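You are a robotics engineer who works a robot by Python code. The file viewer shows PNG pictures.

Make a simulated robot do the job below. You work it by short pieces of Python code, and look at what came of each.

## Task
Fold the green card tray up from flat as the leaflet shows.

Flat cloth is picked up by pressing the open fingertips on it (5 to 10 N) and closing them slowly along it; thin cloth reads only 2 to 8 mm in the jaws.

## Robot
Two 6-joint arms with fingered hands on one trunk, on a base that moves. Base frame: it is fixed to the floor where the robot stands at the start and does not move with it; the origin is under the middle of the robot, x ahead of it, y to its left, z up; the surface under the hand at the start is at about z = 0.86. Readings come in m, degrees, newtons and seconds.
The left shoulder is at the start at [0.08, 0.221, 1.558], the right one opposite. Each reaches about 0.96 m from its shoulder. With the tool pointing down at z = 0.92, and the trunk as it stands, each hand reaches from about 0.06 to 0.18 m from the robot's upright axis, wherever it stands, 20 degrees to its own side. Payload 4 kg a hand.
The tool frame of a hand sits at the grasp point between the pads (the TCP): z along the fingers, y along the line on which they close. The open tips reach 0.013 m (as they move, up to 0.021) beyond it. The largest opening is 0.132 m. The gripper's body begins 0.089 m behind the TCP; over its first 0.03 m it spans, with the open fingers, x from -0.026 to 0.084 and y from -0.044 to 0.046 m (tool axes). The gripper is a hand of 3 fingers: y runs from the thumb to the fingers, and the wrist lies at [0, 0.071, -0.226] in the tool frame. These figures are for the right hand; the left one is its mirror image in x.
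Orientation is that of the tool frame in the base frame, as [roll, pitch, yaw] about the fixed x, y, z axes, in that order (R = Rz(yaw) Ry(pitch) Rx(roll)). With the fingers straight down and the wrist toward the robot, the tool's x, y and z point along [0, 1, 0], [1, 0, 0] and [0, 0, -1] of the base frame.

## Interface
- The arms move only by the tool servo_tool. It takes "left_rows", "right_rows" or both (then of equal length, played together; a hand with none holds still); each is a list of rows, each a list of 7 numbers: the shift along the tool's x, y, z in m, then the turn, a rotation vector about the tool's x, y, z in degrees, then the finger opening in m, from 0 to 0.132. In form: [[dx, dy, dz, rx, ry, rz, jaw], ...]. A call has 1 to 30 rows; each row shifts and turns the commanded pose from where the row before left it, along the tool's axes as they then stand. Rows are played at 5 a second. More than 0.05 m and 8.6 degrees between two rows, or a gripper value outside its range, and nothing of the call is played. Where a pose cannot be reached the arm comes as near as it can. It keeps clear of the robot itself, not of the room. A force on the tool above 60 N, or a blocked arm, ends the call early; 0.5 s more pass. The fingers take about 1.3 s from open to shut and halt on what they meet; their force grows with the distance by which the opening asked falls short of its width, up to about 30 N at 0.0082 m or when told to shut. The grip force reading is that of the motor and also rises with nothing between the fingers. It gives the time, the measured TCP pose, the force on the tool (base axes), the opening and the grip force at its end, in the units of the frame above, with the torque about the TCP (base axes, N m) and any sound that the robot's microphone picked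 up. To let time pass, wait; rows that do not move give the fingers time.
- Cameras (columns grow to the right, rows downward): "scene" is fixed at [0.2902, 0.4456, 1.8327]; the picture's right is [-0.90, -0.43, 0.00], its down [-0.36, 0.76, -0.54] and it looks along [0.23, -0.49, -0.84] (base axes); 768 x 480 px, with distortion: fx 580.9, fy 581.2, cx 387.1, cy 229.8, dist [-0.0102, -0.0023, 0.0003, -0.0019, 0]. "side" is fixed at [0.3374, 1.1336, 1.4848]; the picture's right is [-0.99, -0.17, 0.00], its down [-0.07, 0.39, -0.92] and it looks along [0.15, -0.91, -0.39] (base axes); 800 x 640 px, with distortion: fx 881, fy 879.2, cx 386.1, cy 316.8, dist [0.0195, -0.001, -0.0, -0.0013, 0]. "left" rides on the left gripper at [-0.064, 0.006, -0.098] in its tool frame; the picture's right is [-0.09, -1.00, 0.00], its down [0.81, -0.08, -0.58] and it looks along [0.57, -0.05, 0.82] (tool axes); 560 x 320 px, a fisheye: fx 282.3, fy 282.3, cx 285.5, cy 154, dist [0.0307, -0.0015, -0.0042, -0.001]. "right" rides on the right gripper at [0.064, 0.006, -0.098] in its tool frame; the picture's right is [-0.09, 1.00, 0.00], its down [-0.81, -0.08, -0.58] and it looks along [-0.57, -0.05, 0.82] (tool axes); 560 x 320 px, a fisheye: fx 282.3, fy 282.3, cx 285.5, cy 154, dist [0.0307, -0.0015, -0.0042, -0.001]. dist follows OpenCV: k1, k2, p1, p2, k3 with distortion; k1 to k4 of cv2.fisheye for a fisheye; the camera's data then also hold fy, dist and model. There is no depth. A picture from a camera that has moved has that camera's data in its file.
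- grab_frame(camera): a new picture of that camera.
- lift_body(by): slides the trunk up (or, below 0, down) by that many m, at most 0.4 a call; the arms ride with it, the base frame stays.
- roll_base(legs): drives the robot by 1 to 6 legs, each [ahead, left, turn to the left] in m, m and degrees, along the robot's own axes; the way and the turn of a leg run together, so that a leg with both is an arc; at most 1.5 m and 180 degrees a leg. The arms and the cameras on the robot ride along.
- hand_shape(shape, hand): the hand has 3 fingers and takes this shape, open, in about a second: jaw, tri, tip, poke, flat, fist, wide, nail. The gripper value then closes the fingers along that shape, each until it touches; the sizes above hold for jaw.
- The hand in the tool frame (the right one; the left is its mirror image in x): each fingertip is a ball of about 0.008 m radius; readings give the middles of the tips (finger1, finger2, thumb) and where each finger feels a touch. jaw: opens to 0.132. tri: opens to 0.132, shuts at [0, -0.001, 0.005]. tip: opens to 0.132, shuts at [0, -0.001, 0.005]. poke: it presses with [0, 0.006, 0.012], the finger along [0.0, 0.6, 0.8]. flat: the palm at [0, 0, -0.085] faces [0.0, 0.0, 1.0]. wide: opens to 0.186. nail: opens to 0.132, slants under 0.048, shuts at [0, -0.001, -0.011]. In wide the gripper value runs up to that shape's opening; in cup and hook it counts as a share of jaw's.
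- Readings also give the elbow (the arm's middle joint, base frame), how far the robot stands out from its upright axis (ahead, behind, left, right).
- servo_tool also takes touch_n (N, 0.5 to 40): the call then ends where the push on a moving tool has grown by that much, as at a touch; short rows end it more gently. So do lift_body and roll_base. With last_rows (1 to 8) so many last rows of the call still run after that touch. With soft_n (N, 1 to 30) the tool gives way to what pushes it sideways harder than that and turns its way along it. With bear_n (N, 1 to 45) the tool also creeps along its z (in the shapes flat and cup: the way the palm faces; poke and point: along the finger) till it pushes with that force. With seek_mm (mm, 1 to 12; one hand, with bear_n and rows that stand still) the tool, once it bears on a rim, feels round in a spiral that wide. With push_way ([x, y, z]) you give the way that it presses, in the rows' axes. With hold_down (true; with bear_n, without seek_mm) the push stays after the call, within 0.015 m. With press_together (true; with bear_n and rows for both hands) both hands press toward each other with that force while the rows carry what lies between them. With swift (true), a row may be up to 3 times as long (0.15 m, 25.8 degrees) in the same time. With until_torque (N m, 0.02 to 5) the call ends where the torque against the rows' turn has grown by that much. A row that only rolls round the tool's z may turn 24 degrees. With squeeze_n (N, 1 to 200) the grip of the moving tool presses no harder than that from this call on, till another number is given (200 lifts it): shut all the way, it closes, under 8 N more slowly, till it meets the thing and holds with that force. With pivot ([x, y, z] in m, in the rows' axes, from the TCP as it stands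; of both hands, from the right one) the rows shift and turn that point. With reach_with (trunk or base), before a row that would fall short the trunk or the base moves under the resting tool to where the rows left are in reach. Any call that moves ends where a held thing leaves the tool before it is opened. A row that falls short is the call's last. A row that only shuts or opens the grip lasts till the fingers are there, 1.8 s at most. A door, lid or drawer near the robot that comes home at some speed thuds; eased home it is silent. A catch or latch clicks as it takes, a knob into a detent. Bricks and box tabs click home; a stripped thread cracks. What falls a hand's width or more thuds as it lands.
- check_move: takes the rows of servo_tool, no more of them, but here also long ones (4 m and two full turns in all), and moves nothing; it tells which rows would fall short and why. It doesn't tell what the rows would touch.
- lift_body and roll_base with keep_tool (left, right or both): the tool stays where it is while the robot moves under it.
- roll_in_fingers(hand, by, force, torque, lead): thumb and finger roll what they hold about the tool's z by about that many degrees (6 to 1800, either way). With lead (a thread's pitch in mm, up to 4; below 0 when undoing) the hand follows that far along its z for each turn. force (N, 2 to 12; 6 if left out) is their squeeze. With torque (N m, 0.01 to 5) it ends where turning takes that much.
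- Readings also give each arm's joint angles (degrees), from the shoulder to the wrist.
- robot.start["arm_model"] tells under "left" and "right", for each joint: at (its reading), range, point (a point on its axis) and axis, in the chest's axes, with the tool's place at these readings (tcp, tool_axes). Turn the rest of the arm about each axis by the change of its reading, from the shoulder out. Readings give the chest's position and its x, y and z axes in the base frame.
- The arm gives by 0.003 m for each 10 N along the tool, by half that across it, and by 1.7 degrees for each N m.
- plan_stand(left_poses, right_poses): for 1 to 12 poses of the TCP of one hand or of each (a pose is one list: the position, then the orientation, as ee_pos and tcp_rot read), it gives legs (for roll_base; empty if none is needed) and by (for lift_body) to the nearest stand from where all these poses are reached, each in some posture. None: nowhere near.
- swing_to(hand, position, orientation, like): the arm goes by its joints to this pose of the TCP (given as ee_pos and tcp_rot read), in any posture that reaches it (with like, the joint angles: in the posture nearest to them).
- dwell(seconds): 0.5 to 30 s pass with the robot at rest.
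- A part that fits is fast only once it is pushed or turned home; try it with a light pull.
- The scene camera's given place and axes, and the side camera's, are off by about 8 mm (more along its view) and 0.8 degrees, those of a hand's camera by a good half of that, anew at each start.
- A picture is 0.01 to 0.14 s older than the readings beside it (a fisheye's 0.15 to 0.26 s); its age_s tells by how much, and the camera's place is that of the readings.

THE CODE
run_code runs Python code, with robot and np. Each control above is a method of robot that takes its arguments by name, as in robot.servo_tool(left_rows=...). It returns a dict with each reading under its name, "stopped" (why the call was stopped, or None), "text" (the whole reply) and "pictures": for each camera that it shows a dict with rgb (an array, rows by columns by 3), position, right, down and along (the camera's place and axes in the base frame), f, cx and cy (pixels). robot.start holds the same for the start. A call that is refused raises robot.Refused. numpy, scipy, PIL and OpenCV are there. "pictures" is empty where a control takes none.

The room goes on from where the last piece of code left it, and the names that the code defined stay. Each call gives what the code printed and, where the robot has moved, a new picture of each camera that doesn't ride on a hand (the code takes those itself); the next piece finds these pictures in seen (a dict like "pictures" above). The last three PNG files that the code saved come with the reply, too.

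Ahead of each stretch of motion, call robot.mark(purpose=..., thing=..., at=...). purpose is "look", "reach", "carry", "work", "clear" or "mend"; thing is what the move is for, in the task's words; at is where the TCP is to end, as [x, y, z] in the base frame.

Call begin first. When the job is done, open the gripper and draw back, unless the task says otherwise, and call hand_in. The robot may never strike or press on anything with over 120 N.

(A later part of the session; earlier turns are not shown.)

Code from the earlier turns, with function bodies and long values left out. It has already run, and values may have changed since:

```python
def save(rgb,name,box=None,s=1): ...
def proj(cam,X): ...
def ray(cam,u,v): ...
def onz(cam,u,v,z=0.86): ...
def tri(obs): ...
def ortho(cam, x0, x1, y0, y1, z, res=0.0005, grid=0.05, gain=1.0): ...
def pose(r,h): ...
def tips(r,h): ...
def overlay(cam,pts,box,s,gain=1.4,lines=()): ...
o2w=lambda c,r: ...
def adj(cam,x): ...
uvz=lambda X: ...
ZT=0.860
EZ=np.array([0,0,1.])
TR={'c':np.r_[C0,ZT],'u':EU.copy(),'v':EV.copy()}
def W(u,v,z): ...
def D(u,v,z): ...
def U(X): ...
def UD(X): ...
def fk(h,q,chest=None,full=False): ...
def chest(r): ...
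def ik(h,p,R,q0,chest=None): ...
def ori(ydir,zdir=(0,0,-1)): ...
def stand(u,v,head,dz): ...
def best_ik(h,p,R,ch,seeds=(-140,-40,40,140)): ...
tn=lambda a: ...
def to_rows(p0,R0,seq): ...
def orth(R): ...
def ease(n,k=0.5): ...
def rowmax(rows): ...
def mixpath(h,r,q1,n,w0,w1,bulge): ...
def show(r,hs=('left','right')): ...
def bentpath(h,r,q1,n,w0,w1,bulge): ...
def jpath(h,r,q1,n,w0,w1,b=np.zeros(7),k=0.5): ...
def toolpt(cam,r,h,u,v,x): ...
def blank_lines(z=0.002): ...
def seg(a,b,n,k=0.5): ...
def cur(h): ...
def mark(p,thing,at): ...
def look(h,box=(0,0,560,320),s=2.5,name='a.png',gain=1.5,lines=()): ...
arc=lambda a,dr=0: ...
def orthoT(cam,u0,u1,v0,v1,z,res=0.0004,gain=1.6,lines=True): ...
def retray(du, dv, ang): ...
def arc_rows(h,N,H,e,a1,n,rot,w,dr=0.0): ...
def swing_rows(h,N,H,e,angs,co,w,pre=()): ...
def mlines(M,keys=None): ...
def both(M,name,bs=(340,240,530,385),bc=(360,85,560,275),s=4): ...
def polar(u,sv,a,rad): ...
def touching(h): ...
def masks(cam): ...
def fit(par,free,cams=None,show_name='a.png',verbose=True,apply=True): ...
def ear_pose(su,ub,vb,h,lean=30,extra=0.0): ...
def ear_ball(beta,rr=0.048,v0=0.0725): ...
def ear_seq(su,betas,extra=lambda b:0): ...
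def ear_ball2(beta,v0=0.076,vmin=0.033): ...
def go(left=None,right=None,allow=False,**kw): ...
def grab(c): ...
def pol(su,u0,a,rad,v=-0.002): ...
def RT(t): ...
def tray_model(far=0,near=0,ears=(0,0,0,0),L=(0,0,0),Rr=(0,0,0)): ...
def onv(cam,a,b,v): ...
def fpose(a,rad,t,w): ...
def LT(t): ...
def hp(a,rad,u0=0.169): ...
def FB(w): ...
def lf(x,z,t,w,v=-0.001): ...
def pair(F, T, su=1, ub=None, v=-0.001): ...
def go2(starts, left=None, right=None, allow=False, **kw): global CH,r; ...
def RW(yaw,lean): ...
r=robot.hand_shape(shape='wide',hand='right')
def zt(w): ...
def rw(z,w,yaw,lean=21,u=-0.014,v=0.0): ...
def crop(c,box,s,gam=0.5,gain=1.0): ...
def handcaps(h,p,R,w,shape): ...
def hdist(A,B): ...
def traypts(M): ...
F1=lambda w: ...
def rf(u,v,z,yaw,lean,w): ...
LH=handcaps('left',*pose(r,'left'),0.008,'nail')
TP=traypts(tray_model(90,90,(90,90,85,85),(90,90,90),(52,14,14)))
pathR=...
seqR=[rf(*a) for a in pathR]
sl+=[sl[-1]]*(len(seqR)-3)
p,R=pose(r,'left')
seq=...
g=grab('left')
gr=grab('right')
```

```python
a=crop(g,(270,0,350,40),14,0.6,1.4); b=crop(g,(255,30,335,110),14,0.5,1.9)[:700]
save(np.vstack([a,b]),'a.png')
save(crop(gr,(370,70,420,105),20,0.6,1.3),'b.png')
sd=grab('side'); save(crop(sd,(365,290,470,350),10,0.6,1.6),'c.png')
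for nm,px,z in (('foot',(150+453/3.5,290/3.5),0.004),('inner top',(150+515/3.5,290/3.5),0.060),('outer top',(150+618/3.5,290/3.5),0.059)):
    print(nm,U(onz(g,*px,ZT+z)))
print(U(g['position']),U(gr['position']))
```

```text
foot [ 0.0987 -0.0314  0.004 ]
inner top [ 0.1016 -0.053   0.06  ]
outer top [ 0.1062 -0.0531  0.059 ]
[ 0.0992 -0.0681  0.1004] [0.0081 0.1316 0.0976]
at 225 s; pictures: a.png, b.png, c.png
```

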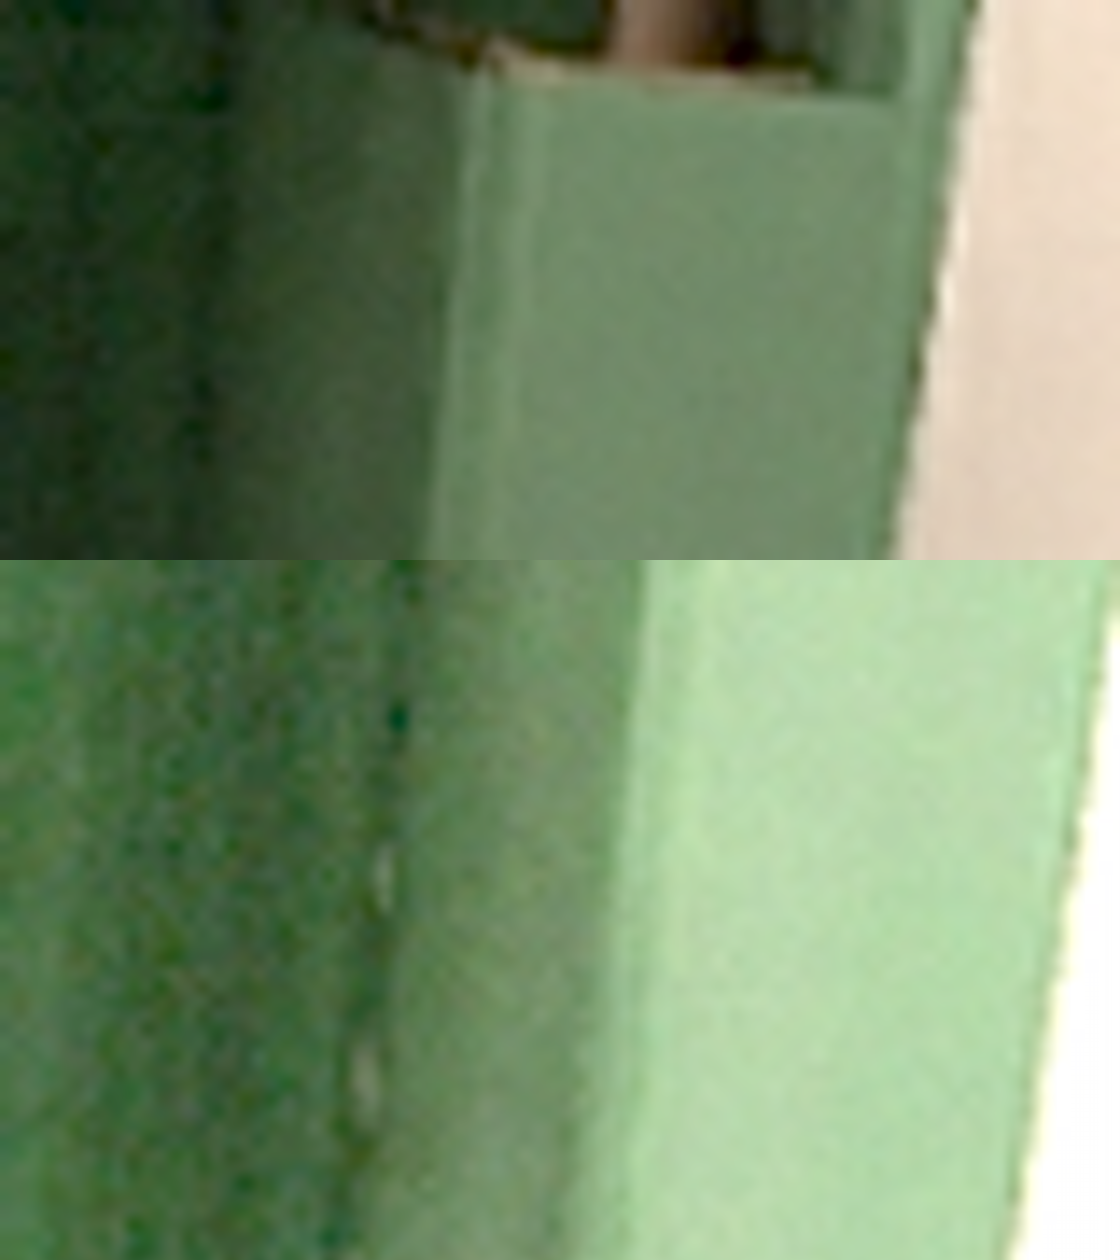

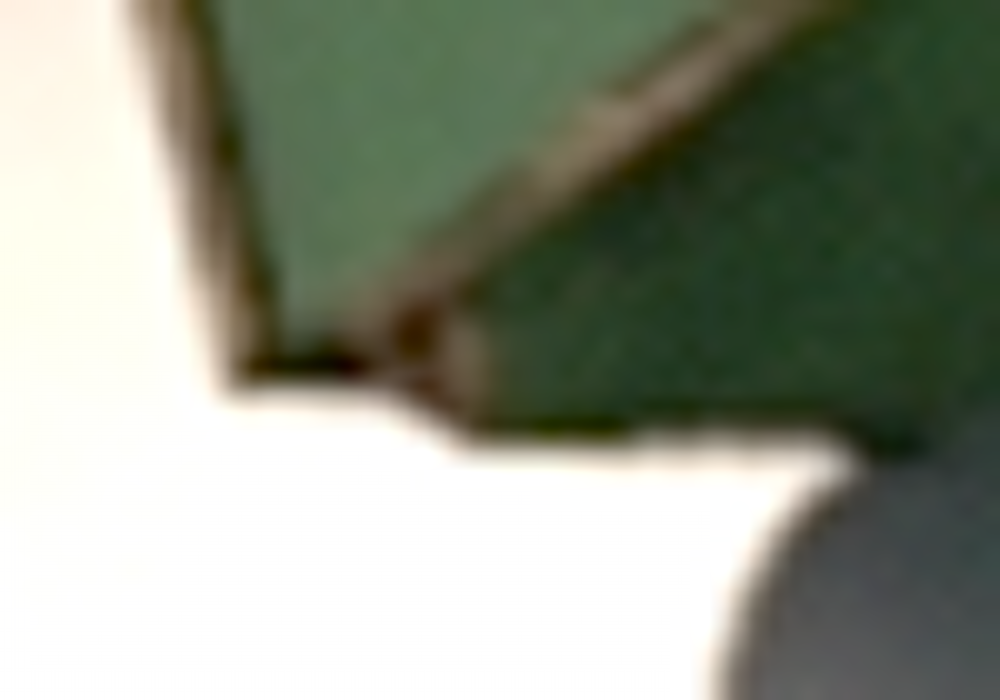

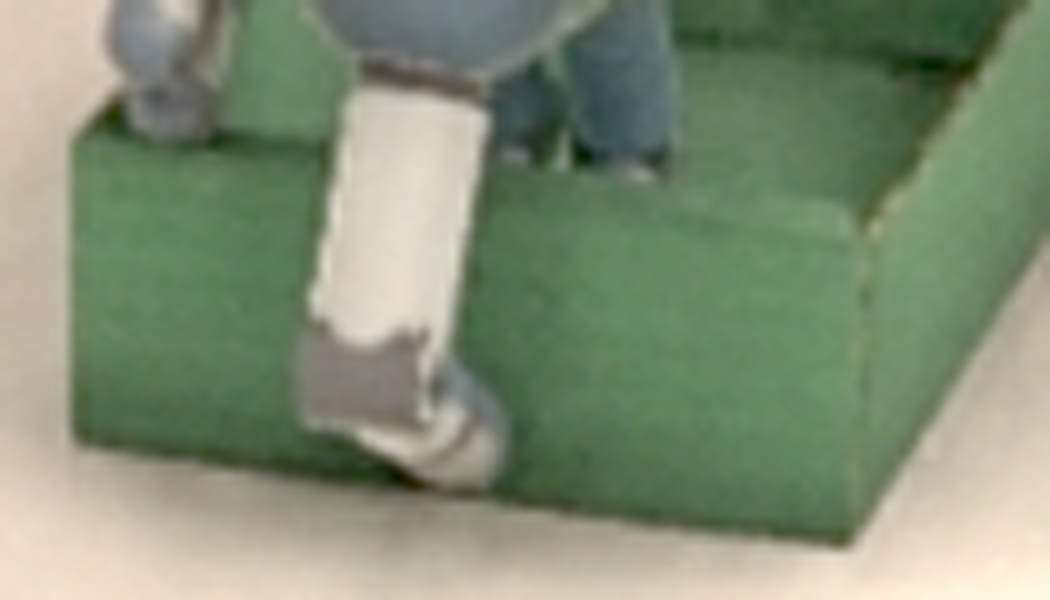

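```python
g_prev=g
p,R=pose(r,'left')
seq=[(p-TR['u']*du,R,w) for du,w in ((0.001,0.0165),(0.0018,0.0165),(0.0018,0.0165))]
mark('work','left inner wall of the tray',seq[-1][0])
go(left=seq,allow=True)
show(r); print(r['left_fingertips'])
g=grab('left'); gr=grab('right')
save(np.hstack([crop(g_prev,(220,0,360,320),3.5,0.6,1.4),crop(g,(220,0,360,320),3.5,0.6,1.4)]),'a.png')
print(U(g['position']))
```

```text
>> left_touch: [-, -, [0.0, -0.0047, -0.0149]]
  >> right_touch: [[0.017, 0.0675, 0.0101], -, -]
t 225.7 stopped: None {'left_touch': [None, None, [0.0, -0.0047, -0.0149]], 'right_touch': [[0.017, 0.0675, 0.0101], None, None]}
  left nail uvz [ 0.0996 -0.0016  0.0017] y [-1.   -0.    0.02] z [-0.02  0.   -1.  ] F [ 0.4 -0.9  0.1] w 0.0165 g 0.0 q [-28.8, 26.8, 0.0, 49.3, -32.3, -98.5, -55.0]
    tips [[0.0848, -0.0138, 0.0141], [0.0864, 0.0094, 0.0141], [0.114, -0.0013, 0.0165]]
  right wide uvz [0.1224 0.1133 0.0768] y [-0.23 -0.97  0.04] z [ 0.71 -0.2  -0.67] F [ 3.5 -4.3 20.2] w 0.11 g 0.0 q [-11.1, 39.9, 0.0, 26.4, 66.3, -43.9, 150.6]
    tips [[0.1033, 0.0522, 0.0677], [0.1209, 0.0496, 0.0844], [0.1394, 0.1747, 0.0714]]
[[-0.0121, 0.0151, -0.0122], [0.0111, 0.0134, -0.0122], [0.0003, -0.0141, -0.015]]
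[ 0.0977 -0.0677  0.1017]
at 226 s; pictures: scene, side, a.png
```

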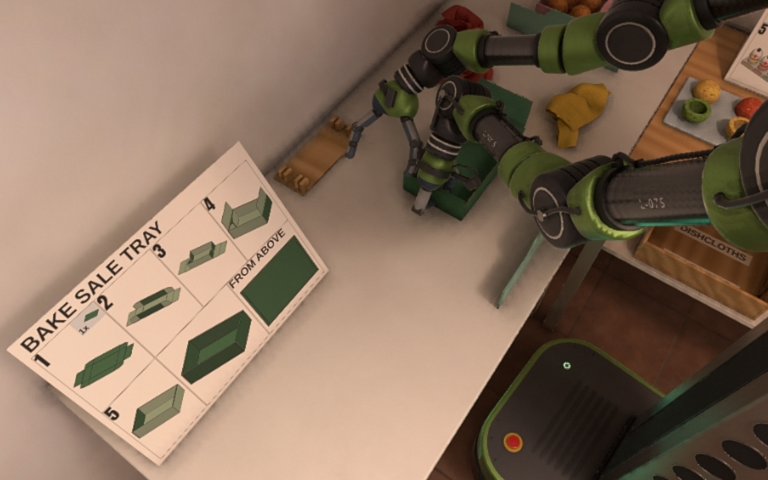

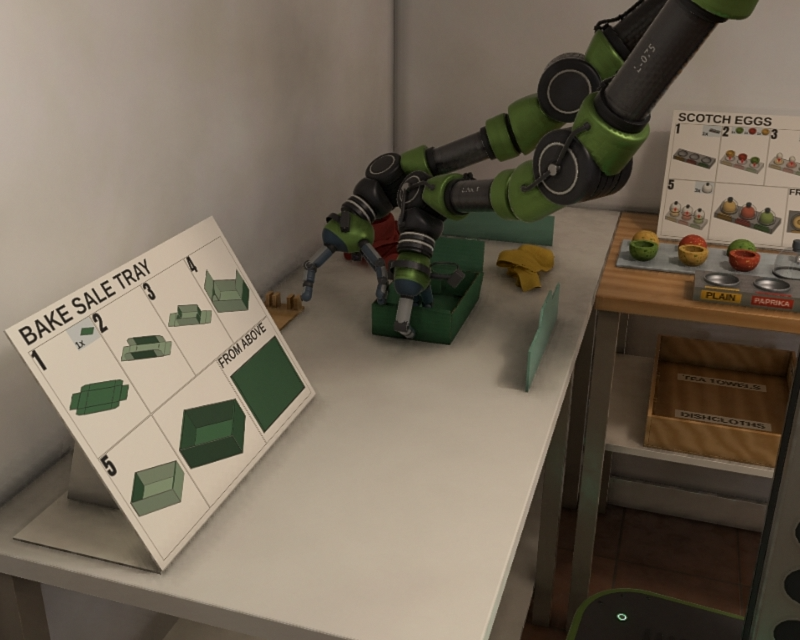

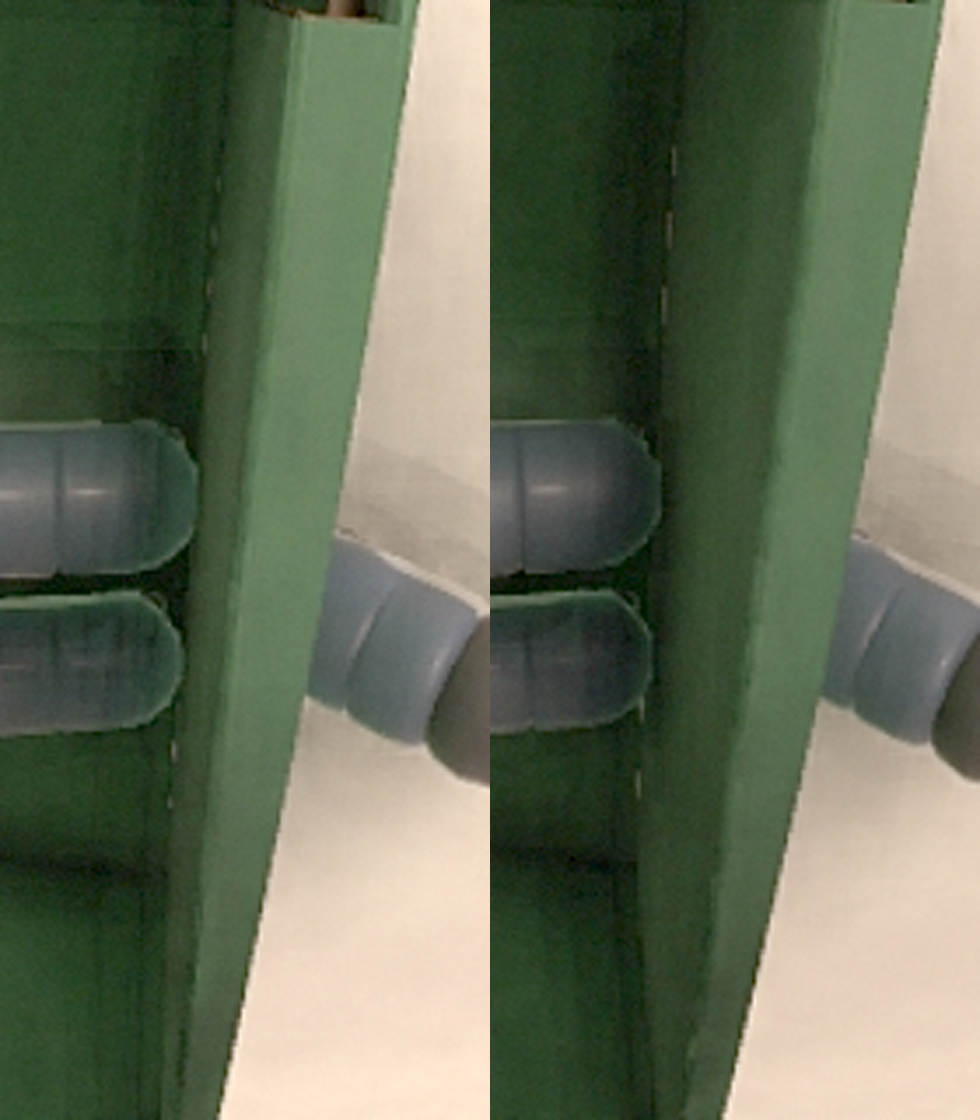

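```python
M=tray_model(90,90,(90,90,85,85),(90,90,83),(52,14,14))
a=overlay(gr,[],(340,0,460,110),8,1.6,mlines(M,('far','Lo','Ls','Li'))); save(a,'a.png')
sd=grab('side'); sc=grab('scene')
both(M,'b.png',bs=(365,255,495,350),bc=(395,90,540,230),s=6)
save(overlay(g,[],(0,0,560,320),2.5,1.9,mlines(M,('far','near','floor','farR','nearR'))),'c.png')
```

```text
at 226 s; pictures: a.png, b.png, c.png
```

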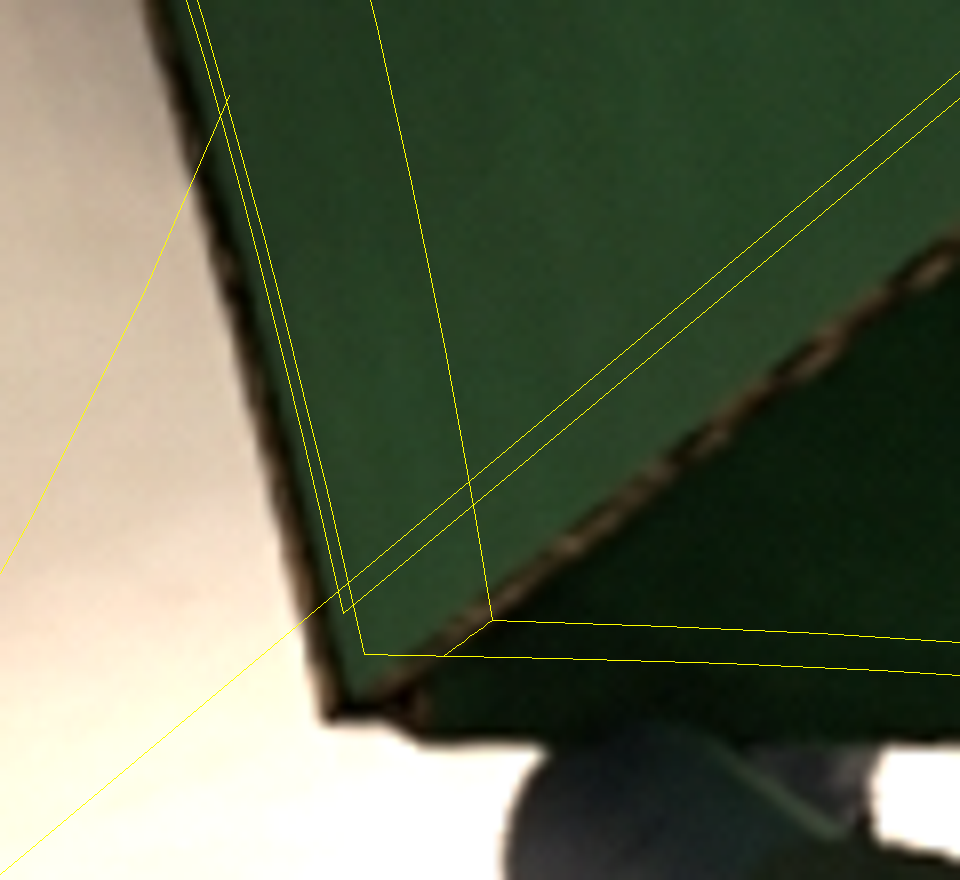

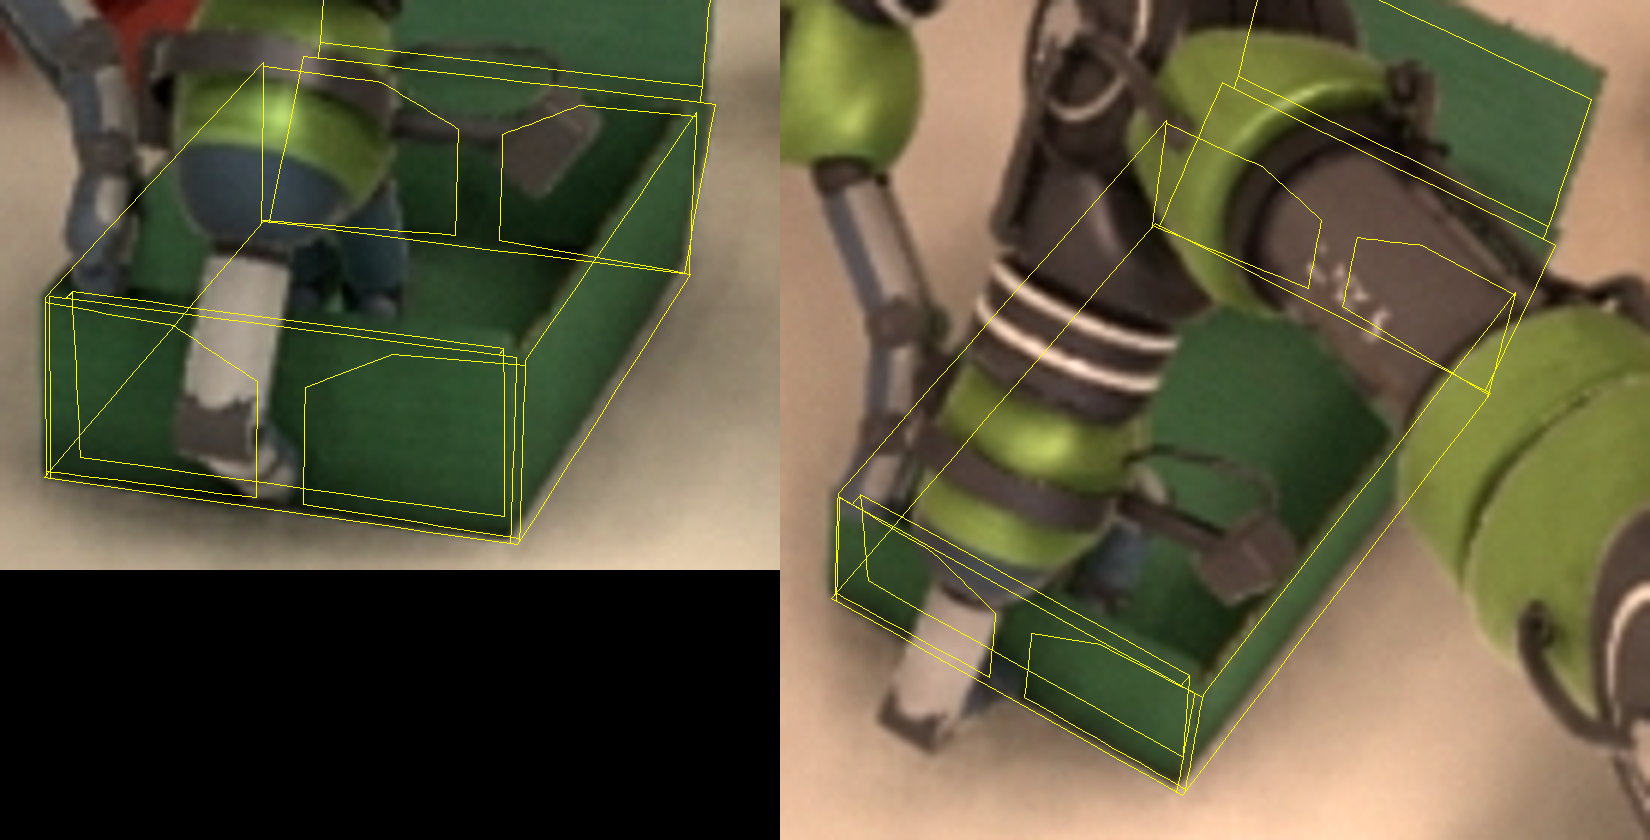

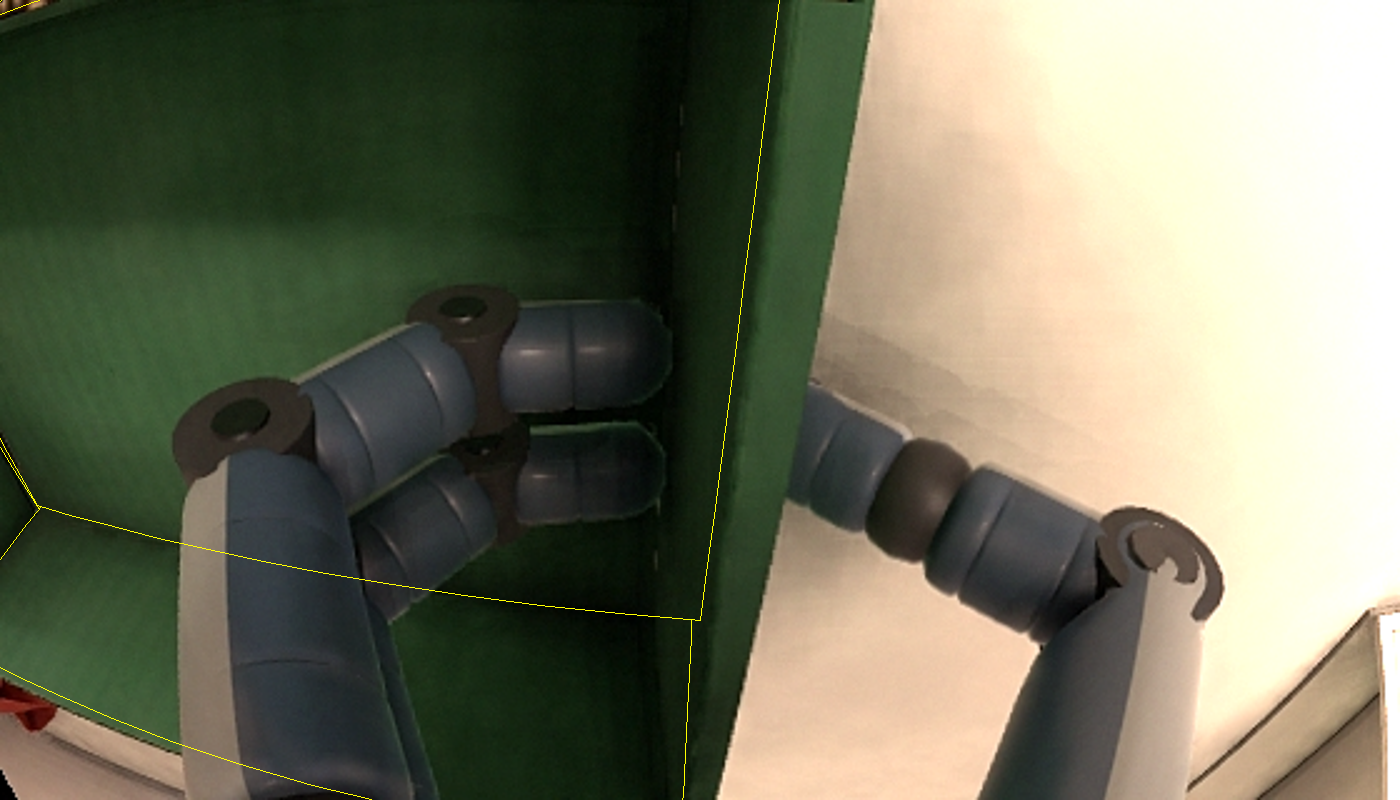

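```python
g0=g; gr0=gr
p,R=pose(r,'right')
seq=[(p-EZ*d,R,0.11) for d in (0.003,0.006,0.009,0.0115)]
mark('work','top of the left inner wall',seq[-1][0])
go(right=seq,touch_n=18,allow=True)
show(r); print(r['right_fingertips'])
g=grab('left'); gr=grab('right')
save(np.vstack([crop(g0,(250,0,370,60),9,0.6,1.4),crop(g,(250,0,370,60),9,0.6,1.4)]),'a.png')
save(np.vstack([crop(gr0,(365,70,445,110),12,0.6,1.3),crop(gr,(365,70,445,110),12,0.6,1.3)]),'b.png')
print(U(g0['position']),U(g['position']))
```

```text
>> left_touch: [-, [0.0166, 0.0094, -0.0086], [-0.0035, -0.0069, -0.015]]
  >> right_touch: [[0.0185, 0.07, -0.019], -, -]
t 227.2 stopped: None {'left_touch': [None, [0.0166, 0.0094, -0.0086], [-0.0035, -0.0069, -0.015]], 'right_touch': [[0.0185, 0.07, -0.019], None, None]}
  left nail uvz [0.0993 0.0001 0.0019] y [-1.   -0.01  0.01] z [-0.01 -0.   -1.  ] F [-0.8 -1.3 -0.1] w 0.0167 g 0.1 q [-29.0, 26.4, 0.0, 50.1, -32.3, -99.0, -55.1]
    tips [[0.0853, -0.0116, 0.0138], [0.0843, 0.0123, 0.0143], [0.1136, 0.0005, 0.0167]]
  right wide uvz [0.1211 0.1121 0.0588] y [-0.24 -0.97  0.02] z [ 0.71 -0.18 -0.68] F [2.4 0.8 4.2] w 0.11 g 0.0 q [-11.0, 49.0, 0.0, 4.7, 81.1, -40.1, 130.0]
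    tips [[0.1027, 0.0533, 0.047], [0.1191, 0.0482, 0.0647], [0.1385, 0.1735, 0.0551]]
[[0.0121, 0.0613, 0.0059], [-0.0125, 0.0626, 0.0064], [0.0002, -0.0638, 0.0036]]
[ 0.0977 -0.0677  0.1017] [ 0.0968 -0.0656  0.1022]
at 227 s; pictures: scene, side, a.png, b.png
```

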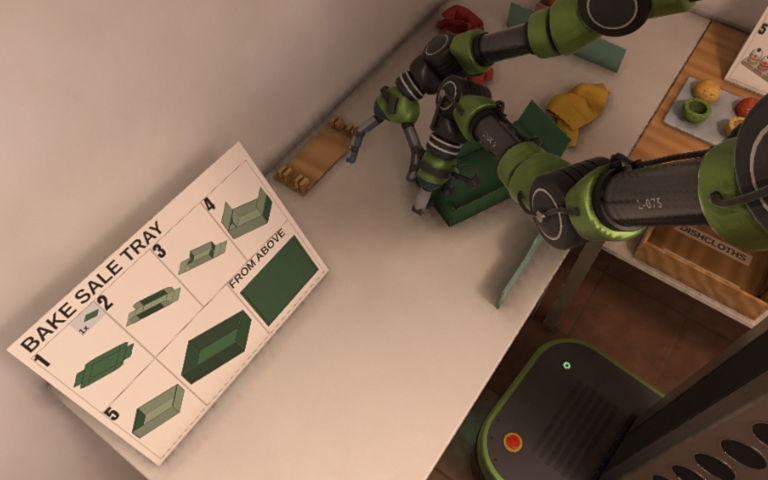

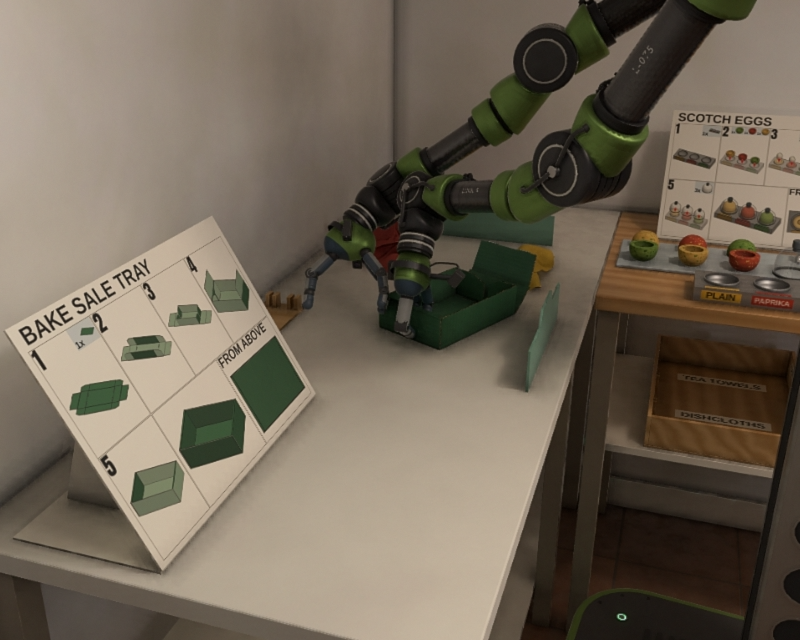

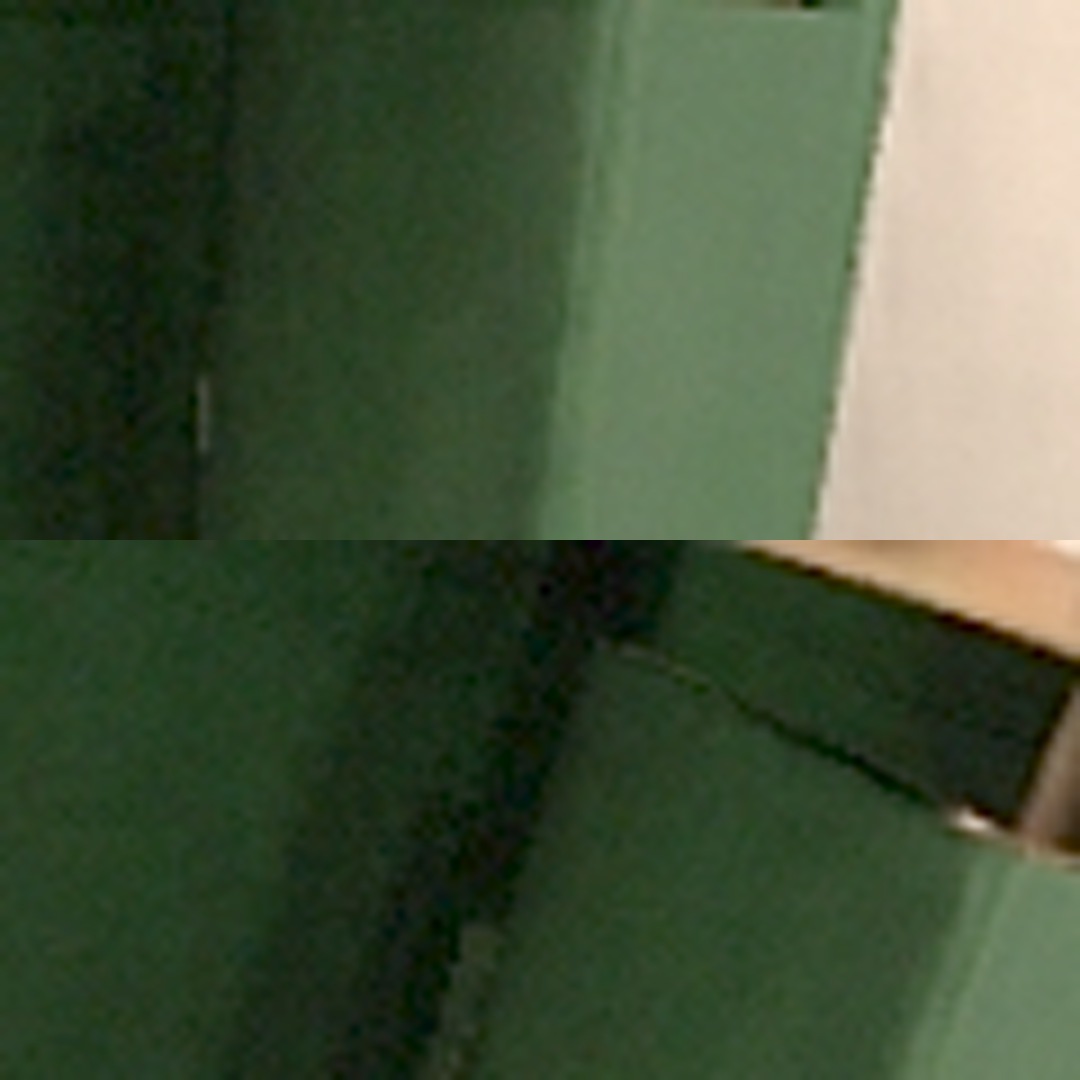

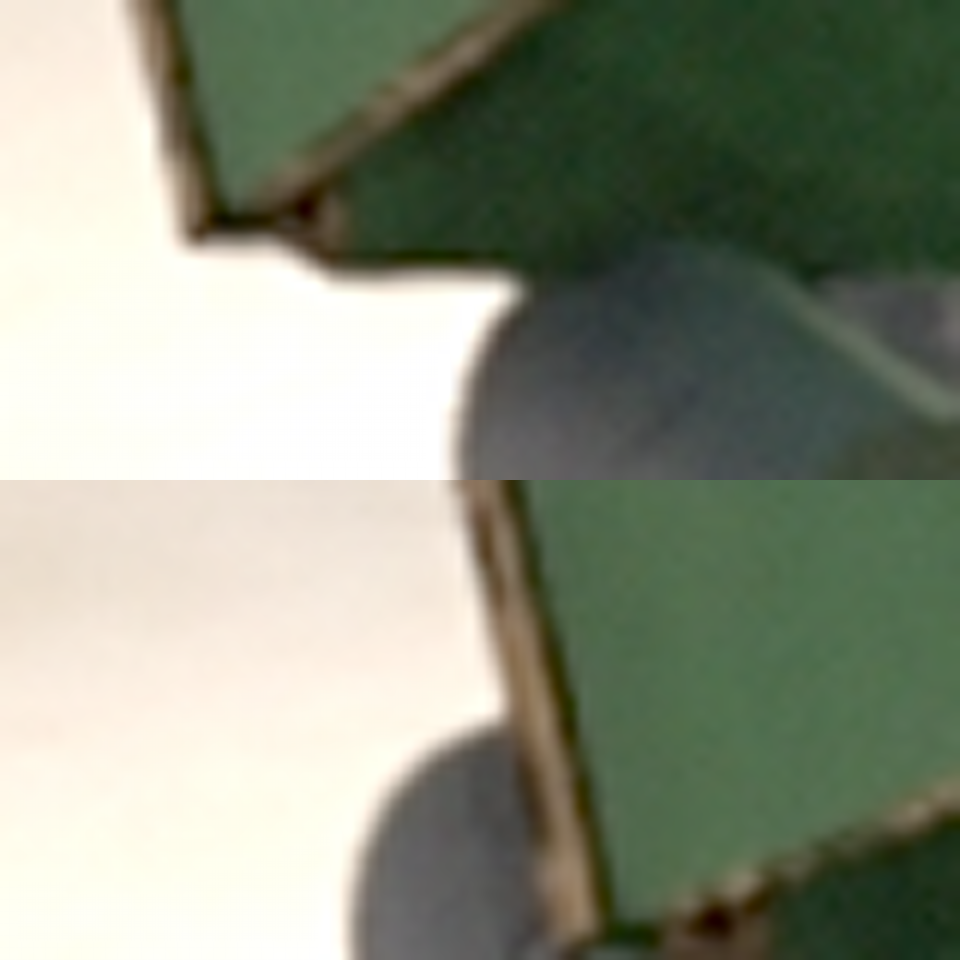

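```python
sd0,sc0=sd,sc
sd=grab('side'); sc=grab('scene')
save(np.vstack([np.hstack([crop(sd0,(350,220,580,380),3.5,0.7,1.3),crop(sd,(350,220,580,380),3.5,0.7,1.3)]),np.hstack([crop(sc0,(390,70,620,240),3.5,0.7,1.3),crop(sc,(390,70,620,240),3.5,0.7,1.3)])]),'a.png')
save(crop(g,(0,0,560,320),2.5,0.6,1.4),'b.png')
save(crop(gr,(0,0,560,320),2.5,0.7,1.2),'c.png')
print(r['text'])
```

```text
time_s: 227.2
left_ee_pos: [0.5168, -0.218, 0.8619]
left_tcp_rot: [179.2, 0.1, -9.7]
left_contact_force: [-1.4, -0.6, -0.1]
left_moment: [0.0, 0.01, -0.07]
left_width: 0.0167
left_finger_force: 0.1
left_shape: nail
left_fingertips: [[-0.0116, 0.0142, -0.0117], [0.0123, 0.0151, -0.0122], [0.0003, -0.0141, -0.015]]
left_touch: [-, [0.0166, 0.0094, -0.0086], [-0.0035, -0.0069, -0.015]]
left_joint angles: [-29.0, 26.4, 0.0, 50.1, -32.3, -99.0, -55.1]
left_elbow: [0.2654, -0.0601, 1.2065]
right_ee_pos: [0.6309, -0.2148, 0.9188]
right_tcp_rot: [178.5, 46.9, -86.8]
right_contact_force: [1.2, 2.2, 4.2]
right_moment: [-0.17, 0.29, -0.1]
right_width: 0.11
right_finger_force: 0.0
right_shape: wide
right_fingertips: [[0.0121, 0.0613, 0.0059], [-0.0125, 0.0626, 0.0064], [0.0002, -0.0638, 0.0036]]
right_touch: [[0.0185, 0.07, -0.019], -, -]
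right_joint angles: [-11.0, 49.0, 0.0, 4.7, 81.1, -40.1, 130.0]
right_elbow: [0.3171, -0.3702, 1.3071]
right joints allow a turn about the tool's z of: [10.0, 0.0]
trunk travel left (down, up): [-0.779, 0.061]
robot x, y, heading: [-0.0118, -0.1243, -14.1]
stands out: [0.734, 0.29, 0.318, 0.305]
chest position: [-0.0078, -0.1199, 1.5255]
chest axes: [[0.9695, -0.2451, -0.0028], [0.2451, 0.9695, 0.0001], [0.0026, -0.0008, 1.0]]
at 227 s; pictures: a.png, b.png, c.png
```

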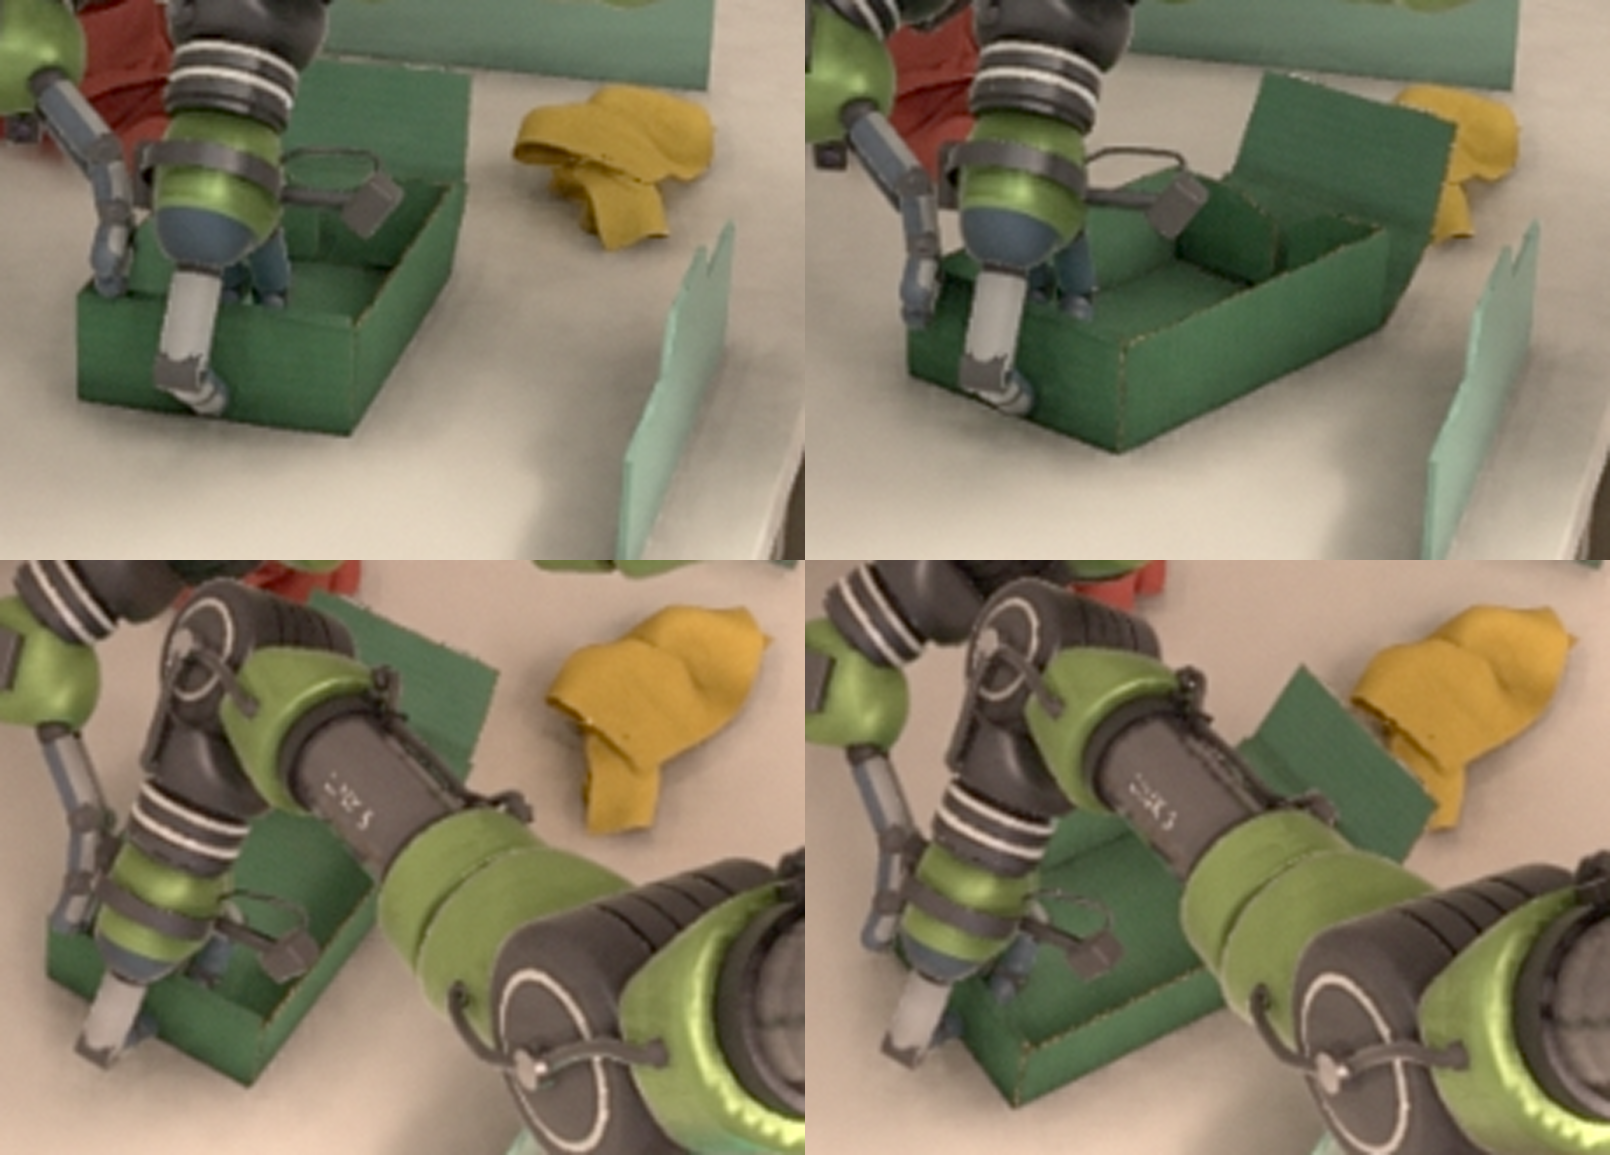

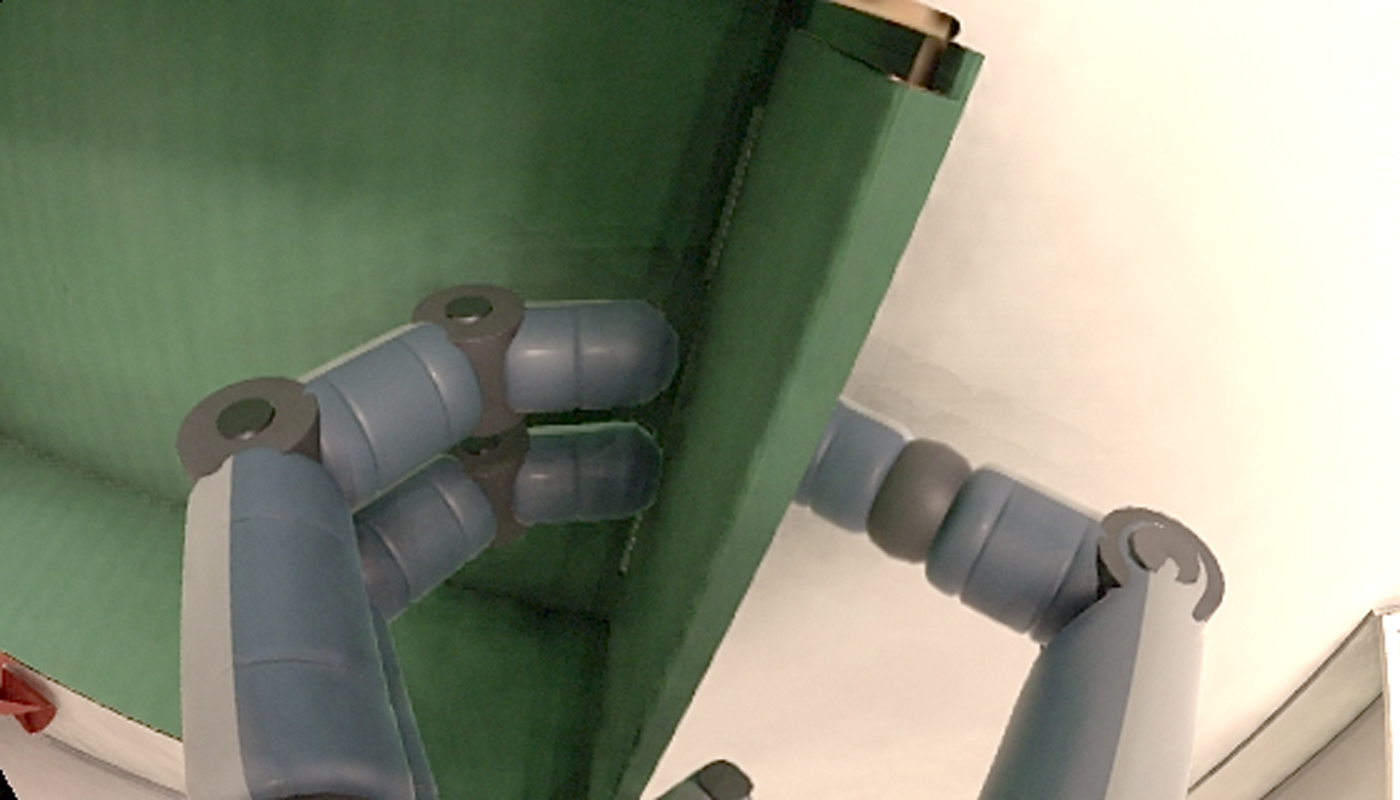

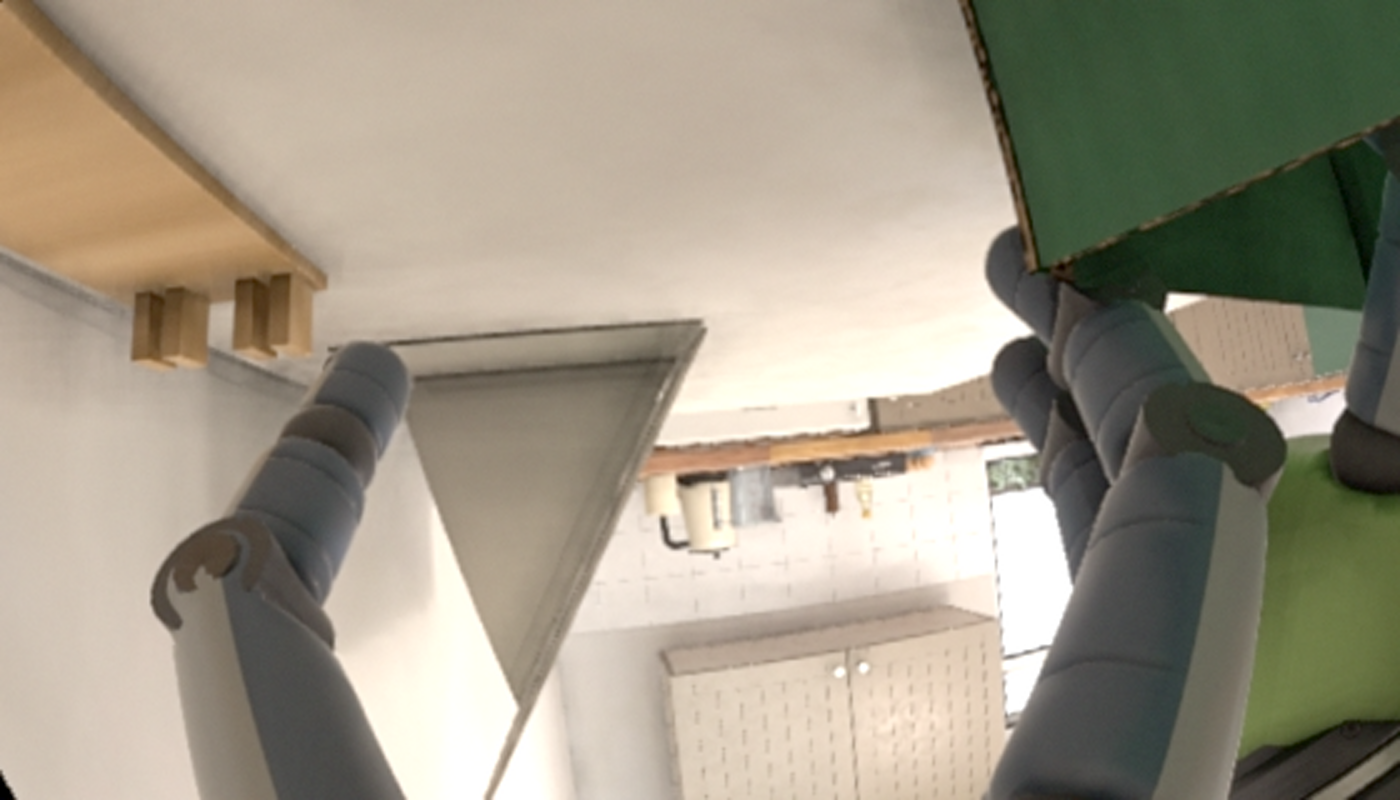

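```python
save(crop(g,(310,0,400,55),14,0.6,1.4),'b.png')
save(crop(g,(235,10,335,240),5,0.5,1.9),'c.png')
TR_old={k:v.copy() for k,v in TR.items()}
# outer top edge of the left end wall in the left camera gives the new heading
A=onz(g,983/2.5,58/2.5,ZT+0.058); B=onz(g,650/2.5,785/2.5,ZT+0.058); print(U(A),U(B))
d=UD(B-A); ang=np.degrees(np.arctan2(-d[0],d[1])); print('turn',ang)
```

```text
[ 0.1134 -0.0613  0.058 ] [0.0958 0.0412 0.058 ]
turn 9.754988627571452
at 227 s; pictures: b.png, c.png
```

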